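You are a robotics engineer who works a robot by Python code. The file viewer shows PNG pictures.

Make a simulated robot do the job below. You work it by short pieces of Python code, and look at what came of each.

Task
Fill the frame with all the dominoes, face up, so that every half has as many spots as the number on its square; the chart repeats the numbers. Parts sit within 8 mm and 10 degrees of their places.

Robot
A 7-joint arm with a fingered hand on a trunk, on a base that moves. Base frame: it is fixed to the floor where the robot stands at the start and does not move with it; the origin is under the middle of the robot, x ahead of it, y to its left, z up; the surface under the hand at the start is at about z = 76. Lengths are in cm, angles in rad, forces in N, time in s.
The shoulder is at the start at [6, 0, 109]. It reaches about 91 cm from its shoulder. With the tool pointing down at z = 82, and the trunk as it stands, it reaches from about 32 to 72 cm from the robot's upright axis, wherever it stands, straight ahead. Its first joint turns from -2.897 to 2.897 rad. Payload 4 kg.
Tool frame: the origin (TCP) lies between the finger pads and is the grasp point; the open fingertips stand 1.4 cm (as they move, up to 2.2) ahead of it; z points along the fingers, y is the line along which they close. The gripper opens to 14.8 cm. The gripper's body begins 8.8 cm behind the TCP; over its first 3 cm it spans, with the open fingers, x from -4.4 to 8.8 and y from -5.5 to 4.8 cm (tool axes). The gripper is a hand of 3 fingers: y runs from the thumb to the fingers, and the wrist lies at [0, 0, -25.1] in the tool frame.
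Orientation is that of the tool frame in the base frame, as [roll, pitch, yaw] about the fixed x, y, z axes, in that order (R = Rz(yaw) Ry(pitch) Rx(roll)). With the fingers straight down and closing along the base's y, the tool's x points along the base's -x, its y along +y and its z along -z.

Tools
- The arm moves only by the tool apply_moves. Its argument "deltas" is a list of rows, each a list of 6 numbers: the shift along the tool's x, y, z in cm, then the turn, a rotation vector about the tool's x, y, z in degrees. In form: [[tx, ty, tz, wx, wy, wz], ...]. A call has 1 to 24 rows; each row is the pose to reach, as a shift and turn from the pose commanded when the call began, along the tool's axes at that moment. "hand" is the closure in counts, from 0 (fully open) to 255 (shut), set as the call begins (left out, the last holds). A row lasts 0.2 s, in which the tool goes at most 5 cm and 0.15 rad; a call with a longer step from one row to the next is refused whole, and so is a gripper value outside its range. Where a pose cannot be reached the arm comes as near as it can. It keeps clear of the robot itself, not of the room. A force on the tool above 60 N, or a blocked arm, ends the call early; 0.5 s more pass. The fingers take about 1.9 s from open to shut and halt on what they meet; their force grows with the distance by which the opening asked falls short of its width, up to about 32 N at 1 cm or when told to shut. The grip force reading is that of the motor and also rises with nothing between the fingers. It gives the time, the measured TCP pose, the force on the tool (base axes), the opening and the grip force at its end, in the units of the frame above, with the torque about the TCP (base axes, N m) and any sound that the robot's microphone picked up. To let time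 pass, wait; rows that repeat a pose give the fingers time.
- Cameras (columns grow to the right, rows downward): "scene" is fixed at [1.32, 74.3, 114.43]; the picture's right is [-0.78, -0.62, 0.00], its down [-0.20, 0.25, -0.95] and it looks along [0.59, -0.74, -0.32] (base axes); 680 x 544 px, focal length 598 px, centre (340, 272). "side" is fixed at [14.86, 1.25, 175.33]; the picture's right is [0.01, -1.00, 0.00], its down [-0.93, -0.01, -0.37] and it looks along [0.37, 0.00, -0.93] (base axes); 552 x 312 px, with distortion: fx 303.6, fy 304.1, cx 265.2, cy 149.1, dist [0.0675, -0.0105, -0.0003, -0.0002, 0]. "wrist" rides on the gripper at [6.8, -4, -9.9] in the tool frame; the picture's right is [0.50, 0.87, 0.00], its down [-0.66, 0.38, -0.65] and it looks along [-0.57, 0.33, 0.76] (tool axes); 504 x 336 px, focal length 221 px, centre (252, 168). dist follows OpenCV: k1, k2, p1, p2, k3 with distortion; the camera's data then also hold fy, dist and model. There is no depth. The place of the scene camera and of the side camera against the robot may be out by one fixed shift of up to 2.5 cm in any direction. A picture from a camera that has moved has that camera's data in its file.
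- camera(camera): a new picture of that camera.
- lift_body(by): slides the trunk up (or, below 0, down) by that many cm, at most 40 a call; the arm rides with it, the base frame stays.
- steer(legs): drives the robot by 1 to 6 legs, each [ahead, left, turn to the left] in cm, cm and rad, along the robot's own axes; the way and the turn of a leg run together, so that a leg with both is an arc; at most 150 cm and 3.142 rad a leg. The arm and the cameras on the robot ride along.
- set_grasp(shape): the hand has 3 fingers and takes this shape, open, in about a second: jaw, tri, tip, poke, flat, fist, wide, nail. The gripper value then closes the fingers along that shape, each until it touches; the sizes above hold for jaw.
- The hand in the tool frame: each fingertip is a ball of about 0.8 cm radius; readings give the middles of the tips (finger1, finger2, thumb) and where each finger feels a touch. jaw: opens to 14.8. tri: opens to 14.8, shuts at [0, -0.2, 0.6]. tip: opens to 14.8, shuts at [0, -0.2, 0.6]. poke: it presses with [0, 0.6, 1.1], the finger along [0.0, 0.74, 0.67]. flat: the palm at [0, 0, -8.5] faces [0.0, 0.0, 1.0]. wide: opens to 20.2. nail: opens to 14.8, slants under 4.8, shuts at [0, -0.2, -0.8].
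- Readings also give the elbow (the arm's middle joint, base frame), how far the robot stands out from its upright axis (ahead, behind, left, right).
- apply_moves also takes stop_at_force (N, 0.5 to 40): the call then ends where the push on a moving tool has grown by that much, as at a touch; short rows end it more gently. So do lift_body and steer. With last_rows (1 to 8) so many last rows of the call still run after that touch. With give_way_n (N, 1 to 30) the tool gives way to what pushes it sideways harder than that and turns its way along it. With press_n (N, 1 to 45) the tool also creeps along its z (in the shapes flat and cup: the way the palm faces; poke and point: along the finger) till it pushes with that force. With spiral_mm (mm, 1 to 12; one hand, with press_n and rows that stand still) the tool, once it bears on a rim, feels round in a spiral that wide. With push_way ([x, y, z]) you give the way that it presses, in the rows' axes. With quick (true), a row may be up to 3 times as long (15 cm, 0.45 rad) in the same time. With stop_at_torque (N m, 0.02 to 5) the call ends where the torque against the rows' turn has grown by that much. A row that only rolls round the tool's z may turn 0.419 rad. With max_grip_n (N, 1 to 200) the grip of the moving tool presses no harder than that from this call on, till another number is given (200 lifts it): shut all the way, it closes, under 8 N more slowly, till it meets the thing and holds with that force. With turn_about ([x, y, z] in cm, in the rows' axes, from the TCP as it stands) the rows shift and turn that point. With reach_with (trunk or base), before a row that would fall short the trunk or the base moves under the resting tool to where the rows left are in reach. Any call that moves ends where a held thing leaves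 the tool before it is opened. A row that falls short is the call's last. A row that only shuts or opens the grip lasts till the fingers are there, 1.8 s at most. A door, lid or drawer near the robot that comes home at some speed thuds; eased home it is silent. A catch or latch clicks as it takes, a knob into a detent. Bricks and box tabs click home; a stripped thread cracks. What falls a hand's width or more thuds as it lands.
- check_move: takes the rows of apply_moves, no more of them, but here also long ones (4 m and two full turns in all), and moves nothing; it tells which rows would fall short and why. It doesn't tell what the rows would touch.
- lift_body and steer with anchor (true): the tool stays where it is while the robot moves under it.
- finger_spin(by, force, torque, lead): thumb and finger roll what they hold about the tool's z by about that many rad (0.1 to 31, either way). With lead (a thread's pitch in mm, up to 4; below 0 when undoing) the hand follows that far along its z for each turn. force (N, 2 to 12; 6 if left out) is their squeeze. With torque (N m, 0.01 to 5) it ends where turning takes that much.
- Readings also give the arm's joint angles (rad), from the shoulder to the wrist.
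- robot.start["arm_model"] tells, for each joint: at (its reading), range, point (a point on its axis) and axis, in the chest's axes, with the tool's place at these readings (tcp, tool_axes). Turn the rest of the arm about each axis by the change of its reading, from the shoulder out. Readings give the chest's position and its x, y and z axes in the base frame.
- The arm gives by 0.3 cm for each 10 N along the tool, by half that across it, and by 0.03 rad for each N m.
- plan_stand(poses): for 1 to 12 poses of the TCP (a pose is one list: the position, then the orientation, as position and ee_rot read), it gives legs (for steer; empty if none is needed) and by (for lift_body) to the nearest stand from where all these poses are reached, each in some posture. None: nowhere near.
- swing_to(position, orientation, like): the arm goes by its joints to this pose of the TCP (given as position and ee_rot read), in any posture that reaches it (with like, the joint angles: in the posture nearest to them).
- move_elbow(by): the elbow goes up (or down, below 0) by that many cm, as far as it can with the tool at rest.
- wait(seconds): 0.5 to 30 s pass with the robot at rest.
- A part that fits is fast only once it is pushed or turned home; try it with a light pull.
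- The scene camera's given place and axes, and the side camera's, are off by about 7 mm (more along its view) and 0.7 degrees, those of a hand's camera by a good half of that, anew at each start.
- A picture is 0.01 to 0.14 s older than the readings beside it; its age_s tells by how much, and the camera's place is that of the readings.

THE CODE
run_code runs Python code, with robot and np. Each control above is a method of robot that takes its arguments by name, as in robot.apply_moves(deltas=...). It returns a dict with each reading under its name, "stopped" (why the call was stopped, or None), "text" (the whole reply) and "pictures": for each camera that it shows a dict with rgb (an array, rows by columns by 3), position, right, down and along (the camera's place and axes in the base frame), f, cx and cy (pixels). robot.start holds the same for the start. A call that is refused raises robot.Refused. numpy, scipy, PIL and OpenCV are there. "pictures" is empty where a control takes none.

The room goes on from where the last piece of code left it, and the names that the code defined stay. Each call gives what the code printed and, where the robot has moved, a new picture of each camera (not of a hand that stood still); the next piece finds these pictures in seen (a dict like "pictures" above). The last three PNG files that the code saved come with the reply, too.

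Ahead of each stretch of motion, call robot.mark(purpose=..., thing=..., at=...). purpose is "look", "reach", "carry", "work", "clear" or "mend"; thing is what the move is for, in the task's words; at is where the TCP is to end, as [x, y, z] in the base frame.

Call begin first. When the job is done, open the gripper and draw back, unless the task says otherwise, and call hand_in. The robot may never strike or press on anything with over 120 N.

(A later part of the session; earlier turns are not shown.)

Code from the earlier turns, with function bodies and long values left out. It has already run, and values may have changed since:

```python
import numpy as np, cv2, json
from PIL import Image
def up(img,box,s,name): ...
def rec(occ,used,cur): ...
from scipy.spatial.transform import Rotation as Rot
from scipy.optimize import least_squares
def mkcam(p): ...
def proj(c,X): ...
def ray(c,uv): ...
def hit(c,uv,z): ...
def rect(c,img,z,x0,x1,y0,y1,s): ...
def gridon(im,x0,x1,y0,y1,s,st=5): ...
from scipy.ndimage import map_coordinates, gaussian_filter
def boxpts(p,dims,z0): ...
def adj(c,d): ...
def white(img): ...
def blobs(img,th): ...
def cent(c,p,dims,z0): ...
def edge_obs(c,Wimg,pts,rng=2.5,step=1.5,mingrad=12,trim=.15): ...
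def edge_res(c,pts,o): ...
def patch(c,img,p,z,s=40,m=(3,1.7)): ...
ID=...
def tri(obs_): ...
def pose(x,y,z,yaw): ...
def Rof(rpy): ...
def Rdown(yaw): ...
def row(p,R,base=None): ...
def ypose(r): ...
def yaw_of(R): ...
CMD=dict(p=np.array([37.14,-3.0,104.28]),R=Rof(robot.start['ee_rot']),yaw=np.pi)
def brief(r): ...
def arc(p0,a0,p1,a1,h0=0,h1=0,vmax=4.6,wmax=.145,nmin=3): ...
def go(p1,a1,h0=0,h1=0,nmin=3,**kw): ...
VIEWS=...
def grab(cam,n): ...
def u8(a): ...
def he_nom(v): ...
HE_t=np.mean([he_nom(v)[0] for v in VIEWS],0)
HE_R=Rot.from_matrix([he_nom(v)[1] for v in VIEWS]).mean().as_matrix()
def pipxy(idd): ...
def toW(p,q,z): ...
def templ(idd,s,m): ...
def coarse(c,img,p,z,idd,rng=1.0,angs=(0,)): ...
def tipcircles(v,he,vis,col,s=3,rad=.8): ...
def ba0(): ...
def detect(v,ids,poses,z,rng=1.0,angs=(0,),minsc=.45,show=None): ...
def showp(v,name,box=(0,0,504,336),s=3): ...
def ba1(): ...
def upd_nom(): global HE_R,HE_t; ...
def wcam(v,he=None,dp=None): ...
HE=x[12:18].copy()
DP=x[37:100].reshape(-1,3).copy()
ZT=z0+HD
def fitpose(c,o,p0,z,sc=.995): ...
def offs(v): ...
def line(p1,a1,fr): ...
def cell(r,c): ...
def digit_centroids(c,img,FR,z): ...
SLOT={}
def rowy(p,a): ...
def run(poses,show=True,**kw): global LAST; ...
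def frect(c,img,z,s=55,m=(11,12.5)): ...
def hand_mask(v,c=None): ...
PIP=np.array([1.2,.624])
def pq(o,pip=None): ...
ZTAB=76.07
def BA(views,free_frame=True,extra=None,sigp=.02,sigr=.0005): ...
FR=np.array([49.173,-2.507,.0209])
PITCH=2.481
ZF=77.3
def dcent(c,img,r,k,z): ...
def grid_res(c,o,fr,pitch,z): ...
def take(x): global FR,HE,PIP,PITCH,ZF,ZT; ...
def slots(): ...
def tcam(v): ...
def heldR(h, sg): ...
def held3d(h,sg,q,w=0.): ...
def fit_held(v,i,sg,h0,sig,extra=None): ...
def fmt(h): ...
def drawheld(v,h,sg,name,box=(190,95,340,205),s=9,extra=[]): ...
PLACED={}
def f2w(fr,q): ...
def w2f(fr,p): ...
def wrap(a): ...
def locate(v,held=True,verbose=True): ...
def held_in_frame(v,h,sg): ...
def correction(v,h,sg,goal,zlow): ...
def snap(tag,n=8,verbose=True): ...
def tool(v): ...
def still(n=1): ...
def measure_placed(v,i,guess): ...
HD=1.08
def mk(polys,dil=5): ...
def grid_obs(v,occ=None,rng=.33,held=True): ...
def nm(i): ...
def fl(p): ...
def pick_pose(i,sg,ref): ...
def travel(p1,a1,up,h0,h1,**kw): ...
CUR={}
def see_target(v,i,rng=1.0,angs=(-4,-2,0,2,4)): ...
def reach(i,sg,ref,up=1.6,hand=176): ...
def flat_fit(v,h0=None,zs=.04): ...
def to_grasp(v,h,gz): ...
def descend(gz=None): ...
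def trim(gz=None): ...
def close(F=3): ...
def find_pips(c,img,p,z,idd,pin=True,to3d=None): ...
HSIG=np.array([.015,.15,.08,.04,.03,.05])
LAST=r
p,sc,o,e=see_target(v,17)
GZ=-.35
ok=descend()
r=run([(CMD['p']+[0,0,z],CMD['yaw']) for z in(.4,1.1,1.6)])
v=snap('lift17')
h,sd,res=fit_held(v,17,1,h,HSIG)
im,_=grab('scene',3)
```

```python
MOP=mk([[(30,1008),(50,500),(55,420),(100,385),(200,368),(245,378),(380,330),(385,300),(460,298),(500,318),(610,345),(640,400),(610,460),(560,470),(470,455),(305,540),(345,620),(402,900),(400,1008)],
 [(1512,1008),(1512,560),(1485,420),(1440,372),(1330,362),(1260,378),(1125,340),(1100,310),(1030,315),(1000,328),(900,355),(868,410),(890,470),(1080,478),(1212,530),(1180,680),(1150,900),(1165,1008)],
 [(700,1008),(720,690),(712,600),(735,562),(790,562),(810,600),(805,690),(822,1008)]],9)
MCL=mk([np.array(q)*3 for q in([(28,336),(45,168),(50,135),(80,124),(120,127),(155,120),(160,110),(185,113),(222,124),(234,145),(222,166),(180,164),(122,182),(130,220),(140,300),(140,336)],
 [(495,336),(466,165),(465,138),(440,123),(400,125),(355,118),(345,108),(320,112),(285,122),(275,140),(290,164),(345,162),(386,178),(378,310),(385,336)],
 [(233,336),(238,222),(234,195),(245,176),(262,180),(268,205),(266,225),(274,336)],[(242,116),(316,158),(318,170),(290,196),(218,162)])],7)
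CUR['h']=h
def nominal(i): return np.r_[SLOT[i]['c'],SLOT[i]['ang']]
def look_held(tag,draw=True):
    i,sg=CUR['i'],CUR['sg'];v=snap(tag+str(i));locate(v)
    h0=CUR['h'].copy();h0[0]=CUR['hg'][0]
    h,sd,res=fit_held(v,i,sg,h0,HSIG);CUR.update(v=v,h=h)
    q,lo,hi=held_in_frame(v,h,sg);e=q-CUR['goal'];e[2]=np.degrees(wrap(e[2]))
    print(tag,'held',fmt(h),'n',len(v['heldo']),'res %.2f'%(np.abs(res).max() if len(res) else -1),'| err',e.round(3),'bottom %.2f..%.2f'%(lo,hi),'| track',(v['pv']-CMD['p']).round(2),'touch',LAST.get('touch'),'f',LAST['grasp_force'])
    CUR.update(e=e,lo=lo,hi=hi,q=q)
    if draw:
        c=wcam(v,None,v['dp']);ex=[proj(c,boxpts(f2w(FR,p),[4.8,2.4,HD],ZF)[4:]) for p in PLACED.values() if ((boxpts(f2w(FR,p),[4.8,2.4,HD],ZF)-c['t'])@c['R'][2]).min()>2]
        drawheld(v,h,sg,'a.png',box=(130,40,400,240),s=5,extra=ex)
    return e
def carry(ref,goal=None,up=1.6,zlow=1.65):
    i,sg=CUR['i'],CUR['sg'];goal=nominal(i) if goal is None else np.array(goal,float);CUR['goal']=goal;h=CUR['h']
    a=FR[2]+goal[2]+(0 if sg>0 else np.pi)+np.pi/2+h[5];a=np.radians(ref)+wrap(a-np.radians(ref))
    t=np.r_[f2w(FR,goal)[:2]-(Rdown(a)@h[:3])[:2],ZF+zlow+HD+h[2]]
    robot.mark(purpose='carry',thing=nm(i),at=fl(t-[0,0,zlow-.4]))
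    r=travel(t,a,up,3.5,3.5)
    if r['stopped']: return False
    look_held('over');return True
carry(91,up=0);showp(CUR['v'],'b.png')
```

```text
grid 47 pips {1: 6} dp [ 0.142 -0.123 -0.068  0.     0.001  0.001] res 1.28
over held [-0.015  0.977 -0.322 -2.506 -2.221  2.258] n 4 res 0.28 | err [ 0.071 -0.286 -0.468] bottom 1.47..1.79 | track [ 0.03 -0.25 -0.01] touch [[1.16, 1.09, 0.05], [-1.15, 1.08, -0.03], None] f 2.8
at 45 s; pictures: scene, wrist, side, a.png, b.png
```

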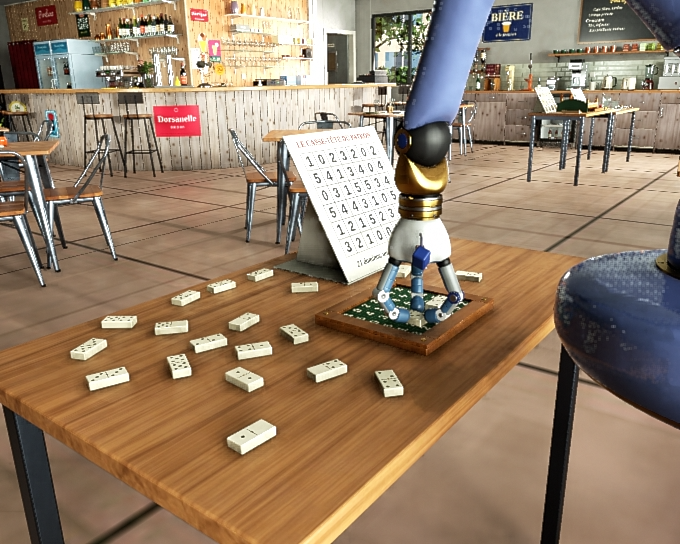

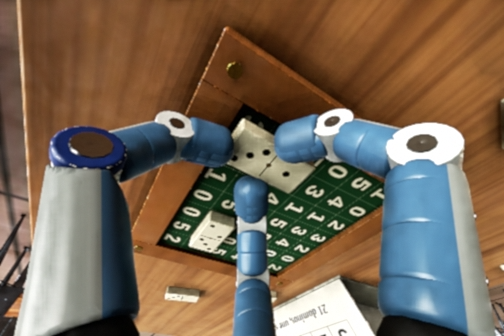

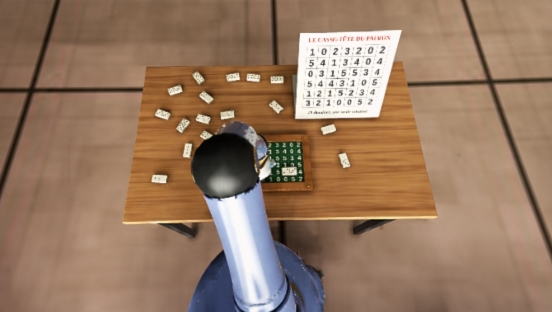

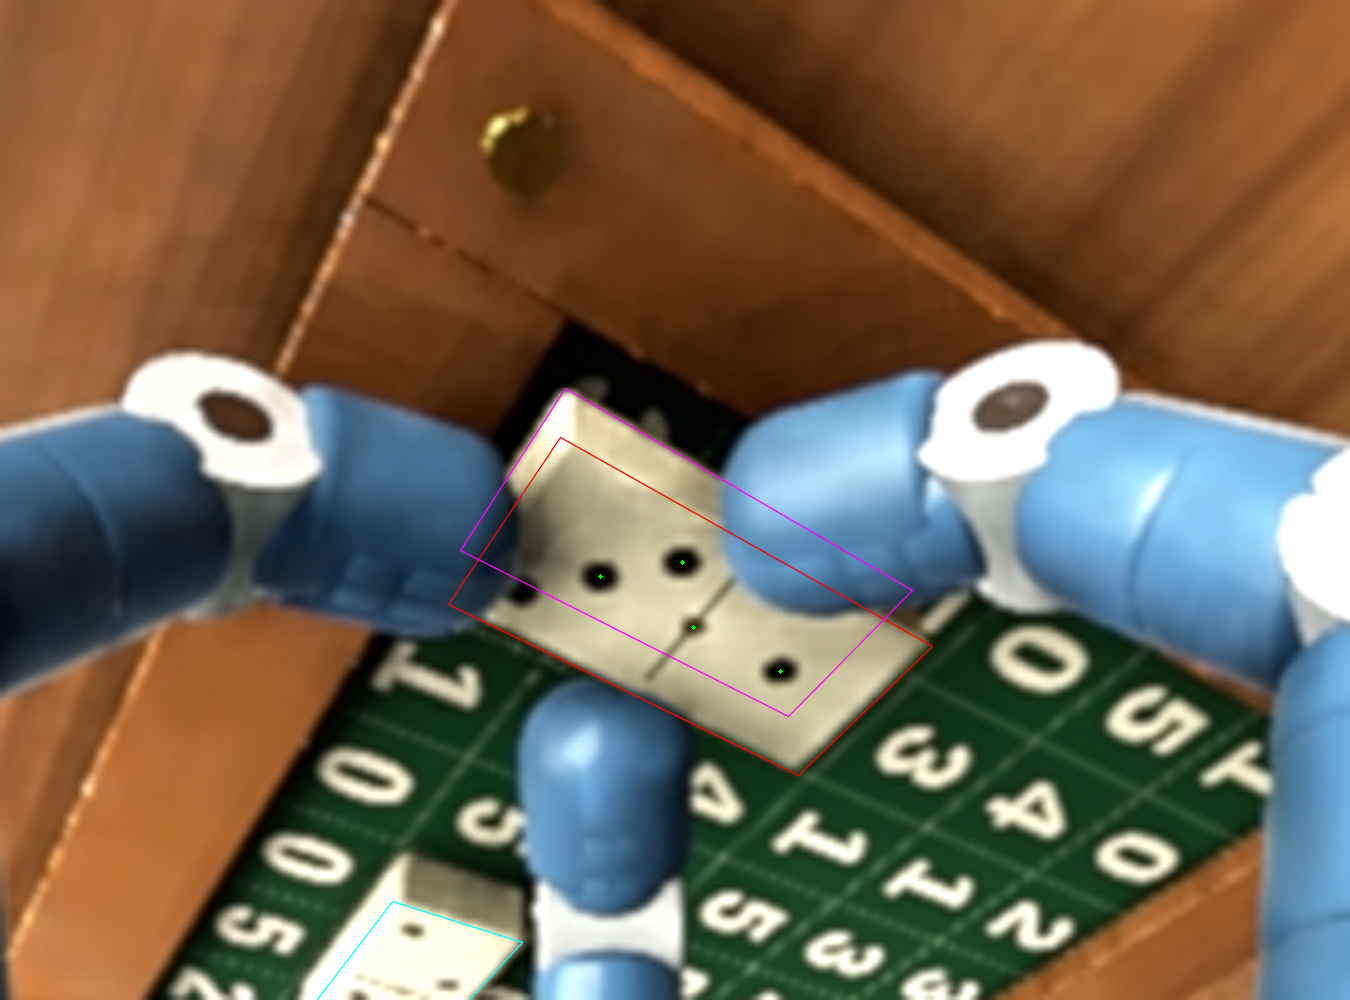

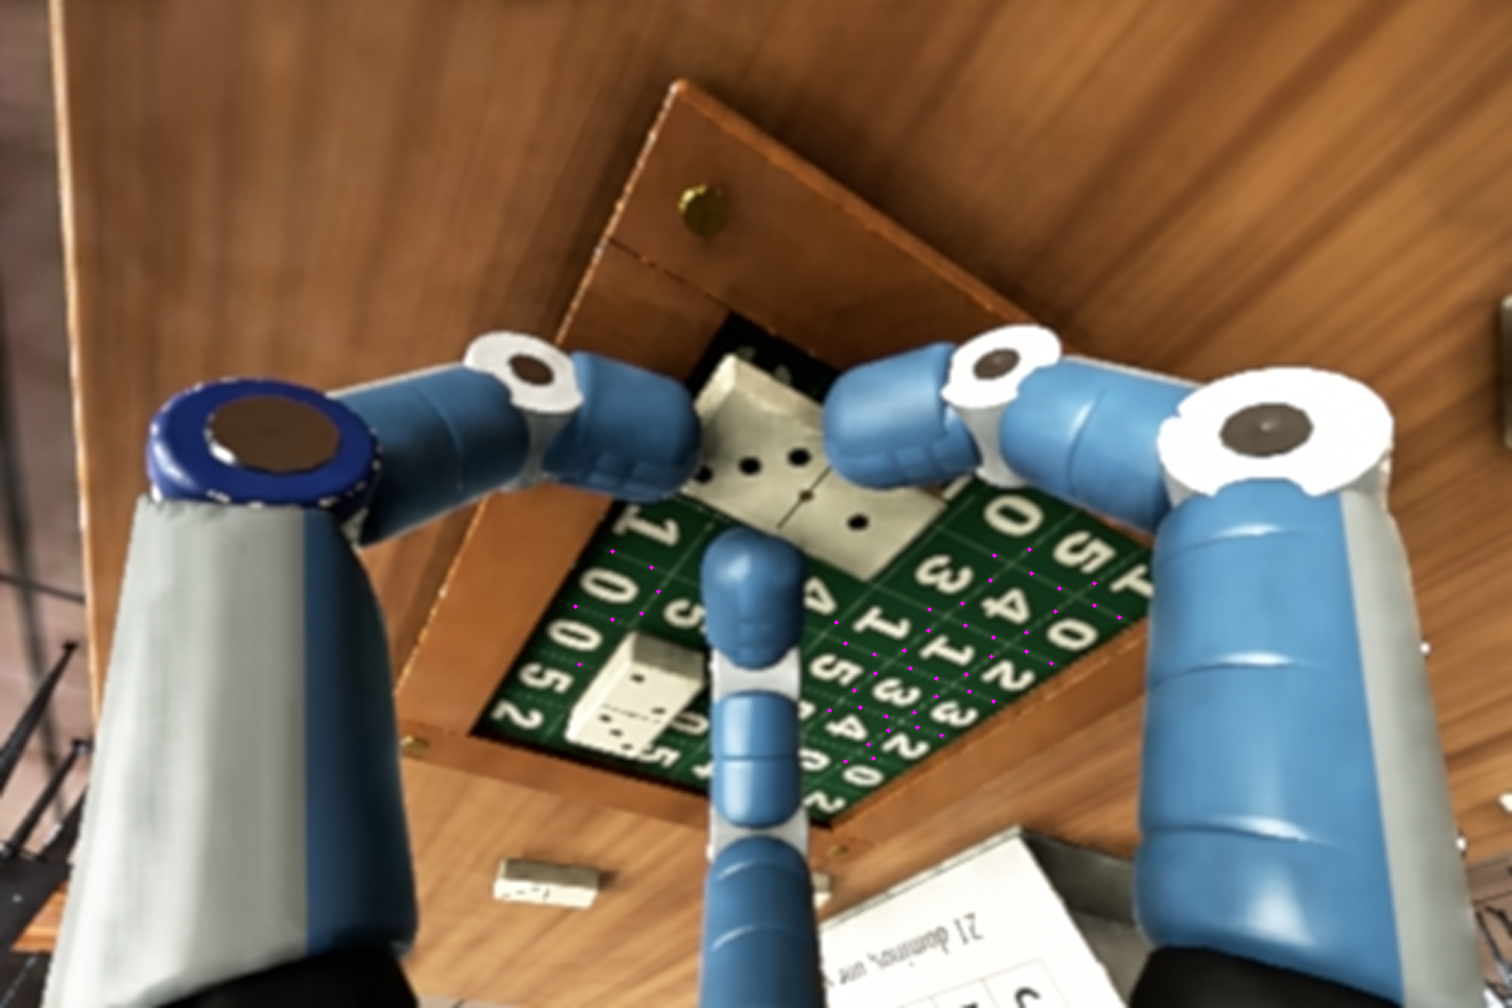

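```python
RIMH=.48;RIMM=0.0
def line_res(c,o,fr,pitch,z):
    """pixel distance of observed points from grid (or rim) lines"""
    ax=o[:,0].astype(int);n=o[:,1]*pitch if np.ndim(pitch)==0 else pitch
    A=np.where(ax[:,None]==0,np.c_[n,0*n],np.c_[0*n,n]);D=np.where(ax[:,None]==0,[[0,1.]],[[1.,0]])
    a=(toW(fr,A,z)-c['t'])@c['R'].T;b=(toW(fr,A+D,z)-c['t'])@c['R'].T;l=np.cross(a,b);l/=np.linalg.norm(l[:,:2],axis=1)[:,None]
    xn=np.c_[(o[:,2]+.5-c['cx'])/c['f'],(o[:,3]+.5-c['cy'])/c['f'],np.ones(len(o))]
    return (l*xn).sum(1)*c['f']
def rim_res(c,o,fr,pitch,zf,h,m): return line_res(c,o,fr,o[:,1]*pitch+np.sign(o[:,1])*m,zf+h)
def rim_obs(v,occ=None,held=True,dp=None):
    c=wcam(v,None,dp);img=v['img'];m=(MCL if held else MOP).copy();cf=w2f(FR,[*c['t'][:2],0])[:2]
    for pts in occ or []:
        if ((pts-c['t'])@c['R'][2]).min()>1: cv2.fillConvexPoly(m,cv2.convexHull(proj(c,pts).round().astype(np.int32)),1)
    out=[];ts=np.arange(-.3,.301,.01);al=np.linspace(-.35,.35,15)
    for ax,n,half in((0,3,3.5),(0,-3,3.5),(1,3.5,3),(1,-3.5,3)):
        sgn=np.sign(n)
        for j in np.arange(-half*PITCH+.7,half*PITCH-.6,1.0):
            A,T=np.meshgrid(al+j,sgn*ts+n*PITCH);Q=np.c_[T.ravel(),A.ravel()] if ax==0 else np.c_[A.ravel(),T.ravel()]
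            W=toW(FR,Q,ZF+RIMH)
            if ((W-c['t'])@c['R'][2]).min()<1 or np.linalg.norm(W[0]-c['t'])>20: continue
            uv=proj(c,W)
            if uv.min()<1 or uv[:,0].max()>502 or uv[:,1].max()>334 or m[uv[:,1].round().astype(int),uv[:,0].round().astype(int)].any(): continue
            L=(map_coordinates(img[...,0],[uv[:,1],uv[:,0]],order=1)-map_coordinates(img[...,2],[uv[:,1],uv[:,0]],order=1)).reshape(A.shape).mean(1)
            g=gaussian_filter(np.gradient(L),2);k=g.argmax()
            if k<8 or k>len(ts)-9 or L[-8:].mean()-L[:8].mean()<25 or L[:8].mean()>.45*L[-8:].mean(): continue
            w=np.clip(g-.4*g[k],0,None)*(abs(ts-ts[k])<.15);t_=(w*ts).sum()/w.sum();q=(n*PITCH+sgn*t_,j) if ax==0 else (j,n*PITCH+sgn*t_)
            out.append((ax,n,*proj(c,toW(FR,q,ZF+RIMH))[0],float(sgn*cf[ax]>abs(n)*PITCH)))
    return np.array(out).reshape(-1,5)
v=CUR['v'];occ=[boxpts(f2w(FR,q),[5.0,2.6,HD+.05],ZF) for q in PLACED.values()]
o=rim_obs(v,occ,dp=v['dp']);print(np.c_[o[:,[0,1,4]],rim_res(wcam(v,None,v['dp']),o,FR,PITCH,ZF,RIMH,0)].round(2).tolist())
v['rim']=o;v['pips']=dict(v['ppl'])
_m=MCL;MCL=mk([[(75,1008),(240,497),(252,450),(290,400),(380,392),(420,410),(545,388),(560,365),(640,338),(690,345),(708,385),(700,425),(640,470),(610,505),(560,520),(430,562),(440,640),(432,960),(470,1008)],
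 [(1440,1008),(1440,980),(1255,510),(1250,440),(1215,402),(1110,402),(1020,368),(1000,332),(850,335),(818,370),(825,430),(870,452),(950,475),(1065,542),(1110,960),(1120,1008)],
 [(698,1008),(718,620),(710,590),(712,520),(740,500),(800,515),(808,600),(803,620),(830,1008)],[(722,325),(930,430),(950,480),(872,565),(655,470)]])
for w in VIEWS[6:9]:
    w['rim']=o=rim_obs(w,dp=w.get('dp'));print(w['tag'],np.c_[o[:,[0,1,4]],rim_res(wcam(w,None,w.get('dp')),o,FR,PITCH,ZF,RIMH,0)].round(2).tolist())
MCL=_m
def BA(views,sigp=.04,sigr=.001,quiet=False):
    views=[v for v in views if len(v.get('pips',{})) or len(v.get('dig',[]))]
    key=lambda n,v,i:(-1-n if(v['tag'].startswith('grip') and i==v.get('target')) else i)
    keys=sorted({key(n,v,i) for n,v in enumerate(views) for i in v.get('pips',{})});init=[]
    for k in keys:
        if k<0: vv=views[-1-k];i=vv['target']
        else: vv=max([w for w in views if k in w.get('pips',{})],key=lambda w:len(w['pips'][k]));i=k
        o=vv['pips'][i];W=hit(wcam(vv),o[:,2:],ZT if k<200 else ZF+HD)[:,:2];A=o[:,:2]-o[:,:2].mean(0);B=W-W.mean(0)
        an=np.arctan2((A[:,0]*B[:,1]-A[:,1]*B[:,0]).sum(),(A*B).sum());init.append([*(W.mean(0)-toW([0,0,an],o[:,:2].mean(0),0)[0,:2]),an])
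    nk=len(keys);N=17
    for v in views: v['_t']=tool(v)
    def f(x):
        he=x[:6];fr=x[6:9];pitch=x[9];zf=x[10];pip=x[11:13];zt=x[13];hd=x[16];P=dict(zip(keys,x[N:N+3*nk].reshape(-1,3)));dp=x[N+3*nk:].reshape(-1,6);r=[]
        Rh=HE_R@Rot.from_rotvec(he[3:6]).as_matrix().T;Rd=Rot.from_rotvec(dp[:,3:]).as_matrix()
        for n,v in enumerate(views):
            p,R=v['_t'];c=dict(v['cam']);R2=Rd[n]@R;c['t']=p+dp[n,:3]+R2@(HE_t+he[:3]);c['R']=Rh@R2.T
            for i,o in v.get('pips',{}).items():
                k=key(n,v,i);r.append((proj(c,toW(P[k],pq(o,pip),zt if k<200 else zf+hd))-o[:,2:]).ravel()/.12)
                if k<0: r.append([(R2.T@(np.r_[P[k][:2],zt]-p-dp[n,:3]))[0]/.04])
            if len(v.get('dig',[])): r.append(line_res(c,v['dig'],fr,pitch,zf)/(.12 if v['tag']!='start' else .2))
            if len(v.get('rim',[])): r.append(rim_res(c,v['rim'],fr,pitch,zf,x[14],x[15])/.4)
        r+=[he/([.4]*3+[.007]*3),[(zt-hd-ZTAB)/.04,(hd-1.08)/.03,(x[14]-.5)/.2,x[15]/.1,(pip[0]-1.2)/.003],(dp/([sigp]*3+[sigr]*3)).ravel()]
        return np.concatenate(r)
    s=least_squares(f,np.r_[HE,FR,PITCH,ZF,PIP,ZT,RIMH,RIMM,HD,np.ravel(init),np.zeros(6*len(views))],loss='soft_l1',x_scale='jac',max_nfev=25)
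    sd=np.sqrt(np.diag(np.linalg.pinv(s.jac.T@s.jac)));x=s.x
    print('he',x[:6].round(4),sd[:6].round(4));print('frame',x[6:11].round(4),sd[6:11].round(4),'\npip,zt,rimh,rimm,hd',x[11:17].round(3),sd[11:17].round(3),'mean res',np.abs(s.fun).mean().round(2))
    return x,dict(zip(keys,x[N:N+3*nk].reshape(-1,3))),x[N+3*nk:].reshape(-1,6)
for w in VIEWS:
    if w['tag']=='hover17': w['pips']={}
x,P,dp=BA(VIEWS);print(dp.round(3))
```

```text
[[0.0, -3.0, 1.0, 0.53], [0.0, -3.0, 1.0, 0.52], [0.0, -3.0, 1.0, 0.52], [0.0, -3.0, 1.0, 0.49], [0.0, -3.0, 1.0, 0.44], [1.0, 3.5, 1.0, 0.4], [1.0, 3.5, 1.0, 0.1]]
hoverS [[0.0, -3.0, 0.0, 0.44], [0.0, -3.0, 0.0, 0.44], [0.0, -3.0, 0.0, 0.43], [0.0, -3.0, 0.0, 0.41], [0.0, -3.0, 0.0, 0.35], [1.0, 3.5, 0.0, -0.09], [1.0, 3.5, 0.0, 0.11], [1.0, 3.5, 0.0, 0.35], [1.0, 3.5, 0.0, 0.05], [1.0, -3.5, 0.0, -1.46], [1.0, -3.5, 0.0, -1.5], [1.0, -3.5, 0.0, -1.46], [1.0, -3.5, 0.0, -1.42], [1.0, -3.5, 0.0, -1.27], [1.0, -3.5, 0.0, -1.17], [1.0, -3.5, 0.0, -1.09]]
setS [[0.0, -3.0, 0.0, 0.73], [0.0, -3.0, 0.0, 0.51], [0.0, -3.0, 0.0, 0.61], [0.0, -3.0, 0.0, 0.64], [0.0, -3.0, 0.0, 0.66], [0.0, -3.0, 0.0, 0.59], [1.0, 3.5, 0.0, 1.53], [1.0, 3.5, 0.0, 2.0], [1.0, 3.5, 0.0, 1.65], [1.0, 3.5, 0.0, 1.78], [1.0, -3.5, 0.0, -0.48], [1.0, -3.5, 0.0, -0.47], [1.0, -3.5, 0.0, -0.43], [1.0, -3.5, 0.0, -0.28], [1.0, -3.5, 0.0, -0.04], [1.0, -3.5, 0.0, 0.04], [1.0, -3.5, 0.0, 0.15], [1.0, -3.5, 0.0, 0.14], [1.0, -3.5, 0.0, 0.26]]
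setS2 [[0.0, -3.0, 0.0, -0.23], [0.0, -3.0, 0.0, -0.47], [0.0, -3.0, 0.0, -0.4], [0.0, -3.0, 0.0, -0.56], [0.0, -3.0, 0.0, -0.65], [0.0, -3.0, 0.0, -0.69], [1.0, 3.5, 0.0, 3.2], [1.0, 3.5, 0.0, 3.31], [1.0, 3.5, 0.0, 3.21], [1.0, -3.5, 0.0, -0.06], [1.0, -3.5, 0.0, -0.14], [1.0, -3.5, 0.0, 0.04], [1.0, -3.5, 0.0, 0.18], [1.0, -3.5, 0.0, 0.56], [1.0, -3.5, 0.0, 0.78], [1.0, -3.5, 0.0, 0.9], [1.0, -3.5, 0.0, 0.87], [1.0, -3.5, 0.0, 0.95]]
he [-0.4281  0.0986  0.3735 -0.0059 -0.0037 -0.0004] [0.0389 0.0594 0.0532 0.0008 0.0008 0.0049]
frame [49.0982 -2.4288  0.0278  2.483  77.216 ] [0.0338 0.0466 0.0049 0.0053 0.0569] 
pip,zt,rimh,rimm,hd [ 1.199  0.621 77.179  0.477 -0.024  1.107] [0.002 0.002 0.041 0.013 0.01  0.009] mean res 0.59
[[-0.025  0.     0.016  0.     0.    -0.   ]
 [ 0.016 -0.01   0.031 -0.     0.     0.   ]
 [ 0.005 -0.028 -0.003  0.     0.    -0.   ]
 [ 0.013 -0.015 -0.001  0.     0.     0.   ]
 [-0.035  0.024 -0.002  0.     0.    -0.   ]
 [-0.007  0.033 -0.025 -0.001 -0.001  0.   ]
 [ 0.018 -0.013  0.034 -0.    -0.     0.002]
 [ 0.002 -0.007 -0.035 -0.001  0.    -0.   ]
 [-0.021  0.036  0.015 -0.001  0.    -0.   ]
 [-0.017  0.032  0.006  0.     0.    -0.001]
 [ 0.105 -0.057 -0.069  0.     0.002  0.001]]
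at 45 s; pictures: none, as the robot has not moved
```

```python
def take(x,P=None):
    global HE,FR,PITCH,ZF,PIP,ZT,RIMH,RIMM,HD
    HE=x[:6].copy();FR=x[6:9].copy();PITCH=x[9];ZF=x[10];PIP=x[11:13].copy();ZT=x[13];RIMH,RIMM,HD=x[14:17];slots()
    for k,p in (P or {}).items():
        if 200<=k<300 and k-200 in PLACED: PLACED[k-200]=w2f(FR,p)
take(x,P)
def locate(v,held=True,verbose=True,skip=()):
    occ=[boxpts(f2w(FR,q),[5.0,2.6,HD+.05],ZF) for q in PLACED.values()]
    if not held and 'goal' in CUR: occ.append(boxpts(f2w(FR,CUR['goal']),[5.3,2.9,HD+.1],ZF))
    v['dig']=o=grid_obs(v,occ=occ,held=held)
    PP={200+i:f2w(FR,q) for i,q in PLACED.items() if i not in skip}
    pp=detect_placed(v,PP,held)
    v['rim']=ro=rim_obs(v,occ,held)
    def f(dp):
        c=wcam(v,None,dp);r=[dp/([.07]*3+[.0012]*2+[.003])]
        if len(o): r.append(line_res(c,o,FR,PITCH,ZF)/.15)
        if len(ro): r.append(rim_res(c,ro,FR,PITCH,ZF,RIMH,RIMM)/.5)
        for i,q in pp.items(): r.append((proj(c,toW(PP[i],pq(q),ZF+HD))-q[:,2:]).ravel()/.25)
        return np.concatenate(r)
    s=least_squares(f,np.zeros(6),loss='soft_l1',x_scale=[1]*3+[.05]*3);dp=s.x
    p,R=tool(v);v['dp']=dp;v['pv']=p+dp[:3];v['Rv']=Rot.from_rotvec(dp[3:]).as_matrix()@R;v['ppl']=pp
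    c=wcam(v,None,dp);mv={}
    for i,q in pp.items():
        e=hit(c,q[:,2:],ZF+HD)[:,:2]-toW(PP[i],pq(q),0)[:,:2]
        if np.abs(np.median(e,0)).max()>.035 and np.linalg.norm(PP[i][:2]-v['pv'][:2])<9: mv[SLOT[i-200]['name']]=np.median(e,0).round(2).tolist()
    if verbose: print('  grid',len(o),'rim',len(ro),'pips',{SLOT[i-200]['name']:len(q) for i,q in pp.items()},'dp',dp.round(3),'res',np.abs(s.fun[6:]).mean().round(2) if len(s.fun)>6 else None,'moved?',mv)
def detect_placed(v,PP,held):
    c=wcam(v);m=MCL if held else MOP;out={}
    for i,p in PP.items():
        X=np.r_[p[:2],ZF+HD]
        if (X-c['t'])@c['R'][2]<3 or np.linalg.norm(X-c['t'])>22: continue
        o=find_pips(c,v['img'],p,ZF+HD,ID[i%100])
        if len(o): o=o[m[o[:,3].round().astype(int),o[:,2].round().astype(int)]==0]
        if len(o)>=1: out[i]=o
    return out
def relook():
    v=CUR['v'];locate(v);h0=CUR['h'].copy();h0[0]=CUR['hg'][0];CUR['h']=fit_held(v,CUR['i'],CUR['sg'],h0,HSIG)[0]
def lower(way,tag='down',**kw):
    """way: list of (dx,dy,height of the lowest corner) relative to the goal, in frame axes"""
    v=CUR['v'];ps=[]
    for dx,dy,z in way:
        t,a,d=correction(v,CUR['h'],CUR['sg'],CUR['goal']+[dx,dy,0],z);ps.append((t,a))
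    r=run(ps,show=False,**kw);look_held(tag);return r
CUR['goal']=nominal(17);relook();print(held_in_frame(CUR['v'],CUR['h'],1),CUR['goal'])
r=lower([(0,-.04,1.3),(0,-.04,.95),(0,-.04,.7)])
```

```text
grid 48 rim 7 pips {'S': 6} dp [ 0.102 -0.061 -0.071  0.001  0.002  0.001] res 0.5 moved? {}
(array([-4.91188143,  7.17362709, -0.00685446]), np.float64(1.4604121147480242), np.float64(1.7952613740352064)) [-4.96609847  7.44914771  0.        ]
  grid 33 rim 9 pips {'S': 6} dp [-0.038  0.023 -0.138 -0.    -0.001  0.   ] res 0.52 moved? {}
down held [-0.017  0.944 -0.376 -2.526 -2.426  2.108] n 4 res 0.23 | err [0.061 0.15  0.025] bottom 0.62..0.95 | track [ 0.05  0.   -0.1 ] touch [[1.18, 1.07, 0.03], [-1.19, 0.97, -0.15], None] f 2.7
at 46 s; pictures: scene, wrist, side, a.png
```

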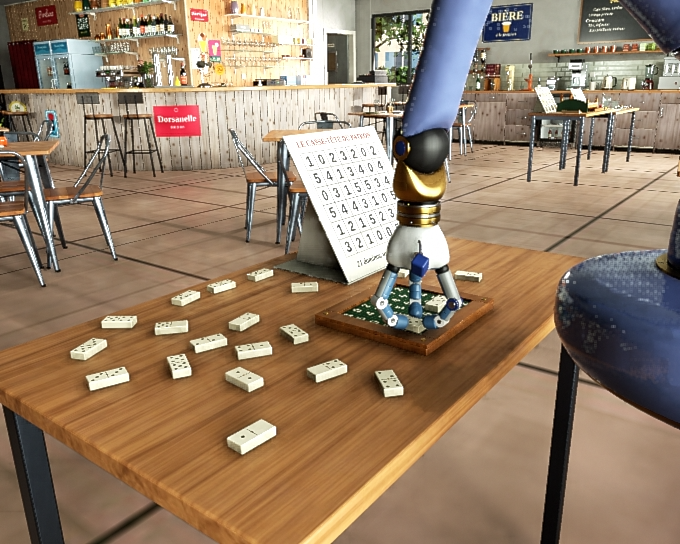

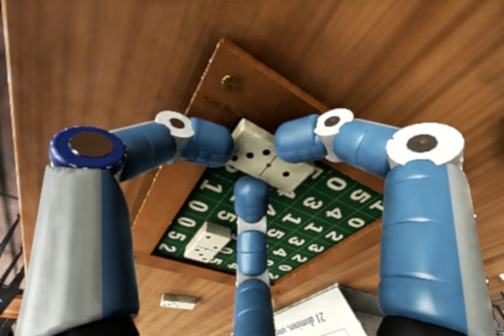

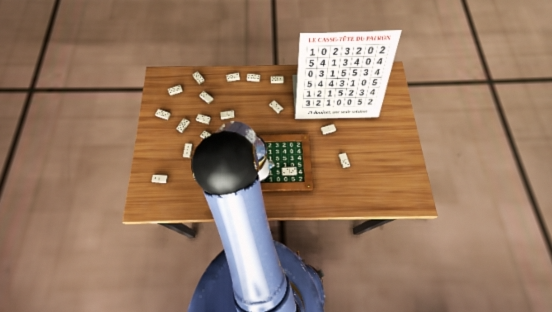

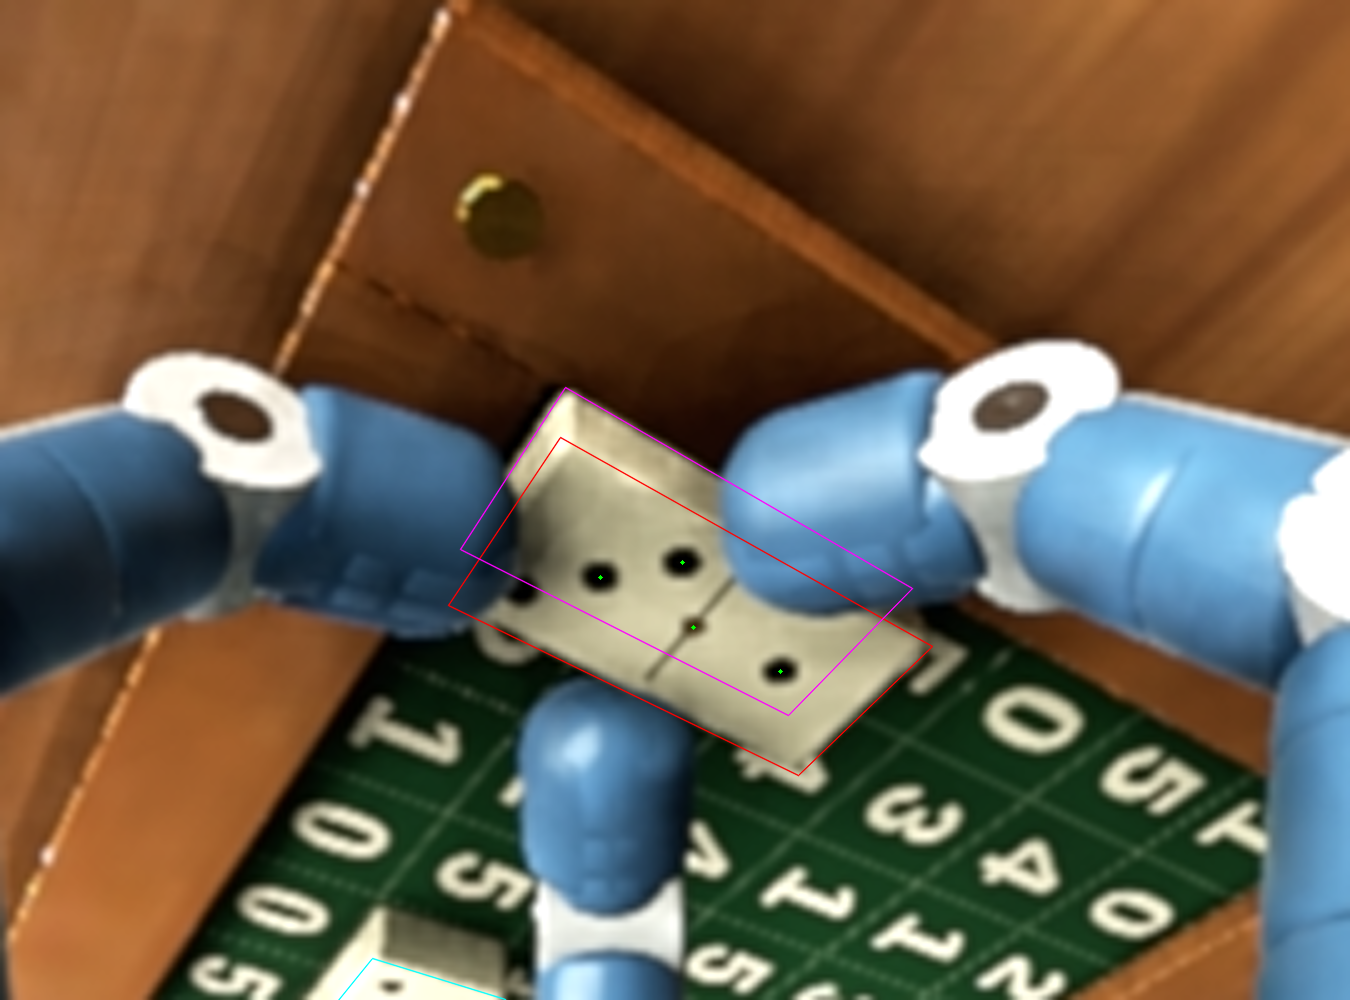

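```python
r=lower([(0.02,-.05,.62),(0.02,-.05,.58),(0.02,-.05,.4)])
```

```text
grid 49 rim 8 pips {'S': 6} dp [-0.032  0.079 -0.029 -0.     0.001 -0.001] res 0.55 moved? {}
down held [-0.016  0.943 -0.376 -2.51  -2.567  2.136] n 4 res 0.26 | err [-0.031 -0.005 -0.005] bottom 0.47..0.80 | track [-0.    0.05 -0.03] touch [[1.15, 1.16, 0.01], [-1.16, 1.1, -0.04], None] f 2.9
at 48 s; pictures: scene, wrist, side, a.png
```

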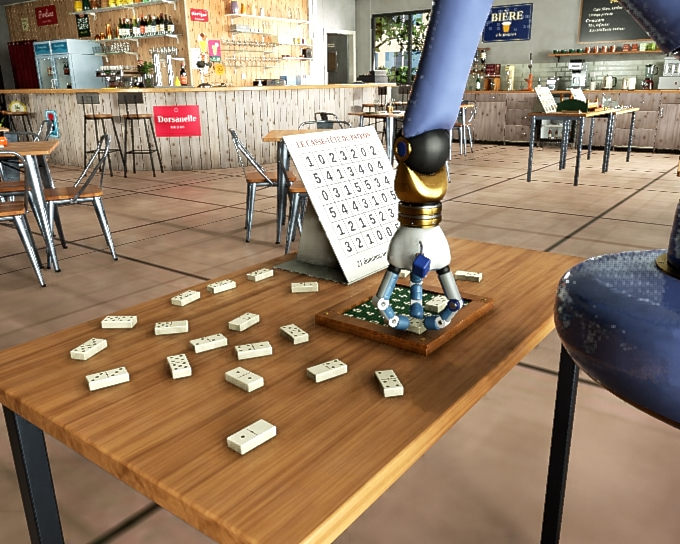

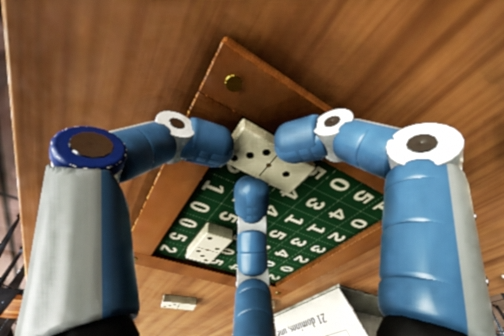

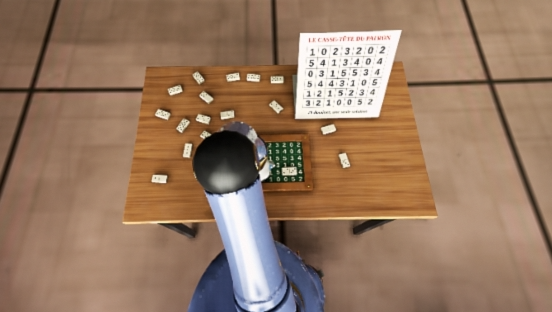

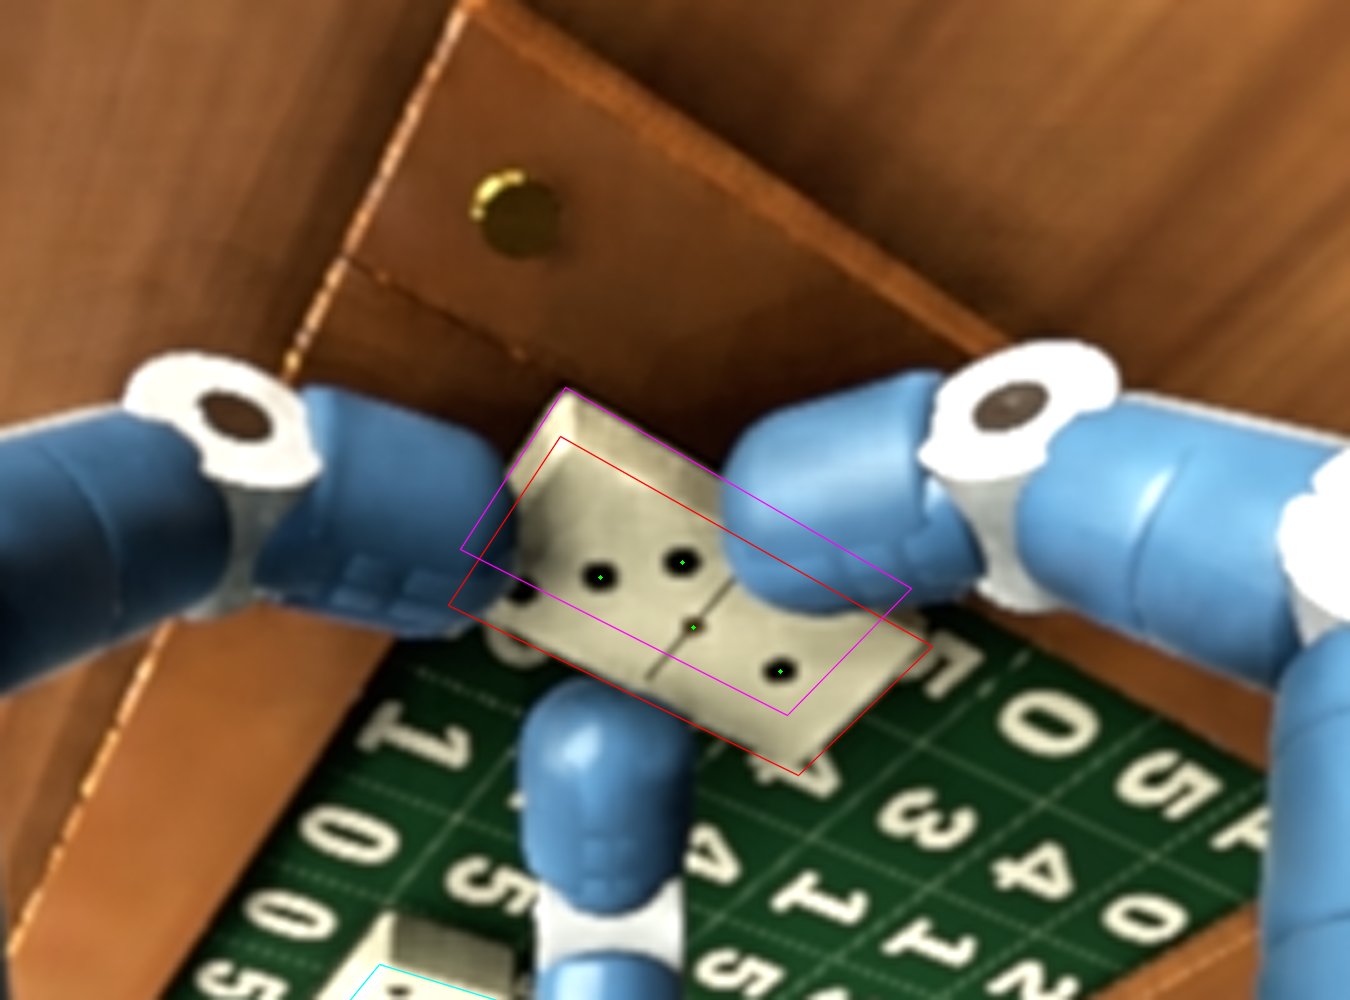

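```python
def release(hand=186):
    i=CUR['i'];robot.mark(purpose='clear',thing=nm(i),at=fl(CUR['v']['pv']))
    r=run(still(),hand=hand,show=False)
    v=snap('rel%d'%i);locate(v,held=False);q,o,e=measure_placed(v,i,CUR['q']);d=q-nominal(i);d[2]=np.degrees(wrap(d[2]))
    # is it flat on the floor?
    sg=CUR['sg'];h0=np.r_[v['Rv'].T@(np.r_[f2w(FR,q)[:2],ZF+HD]-v['pv']),0,0,-wrap(f2w(FR,q)[2]+(0 if sg>0 else np.pi)+np.pi/2-yaw_of(v['Rv']))]
    h,sd,res=fit_held(v,i,sg,h0,np.array([.3,.3,.15,.08,.08,.1]))
    print('released',SLOT[i]['name'],nm(i),'off nominal',d.round(3),'n',len(o),'res %.2f'%e,'| free fit: dz %.2f'%(h0[2]-h[2]),'tilt',np.degrees(h[3:5]).round(1),'| w',r['grip_width'],'touch',r.get('touch'),'t',r['time_s'],[l for l in r['text'].split('\n') if 'sound' in l or 'hear' in l])
    PLACED[i]=q;v['pips']={**v['ppl'],200+i:o};CUR['v']=v
    c=wcam(v,None,v['dp']);x0,y0,x1,y1=130,40,400,240;s=5
    vis=cv2.resize(u8(v['img'][y0:y1,x0:x1]*1.15),None,fx=s,fy=s,interpolation=cv2.INTER_CUBIC)
    for p in PLACED.values():
        B=boxpts(f2w(FR,p),[4.8,2.4,HD],ZF)
        if ((B-c['t'])@c['R'][2]).min()>2: cv2.polylines(vis,[((proj(c,B[4:])+.5-[x0,y0])*s).astype(np.int32)],True,(0,255,255),1,cv2.LINE_AA)
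    Image.fromarray(vis).save('b.png');return d
r=lower([(-.02,-.015,.3),(-.03,-.01,.12),(-.04,.0,.03)])
if CUR['lo']<.15 and np.abs(CUR['e'][:2]).max()<.12: release()
```

```text
grid 50 rim 11 pips {'S': 6} dp [-0.03   0.055 -0.009 -0.     0.002 -0.   ] res 0.51 moved? {}
down held [-0.019  0.946 -0.408 -1.291 -1.387  1.895] n 4 res 0.14 | err [-0.039  0.033  0.174] bottom 0.12..0.29 | track [ 0.01  0.07 -0.04] touch [[1.16, 1.05, -0.12], [-1.18, 1.12, -0.12], None] f 2.9
  grid 50 rim 14 pips {'S': 6} dp [-0.034  0.052 -0.024 -0.     0.001  0.   ] res 0.47 moved? {}
released P domino 3-1 off nominal [ 0.022  0.049 -0.029] n 5 res 0.16 | free fit: dz 0.03 tilt [ 0.1 -0.2] | w 3.82 touch None t 49.4 []
at 49 s; pictures: scene, wrist, side, a.png, b.png
```

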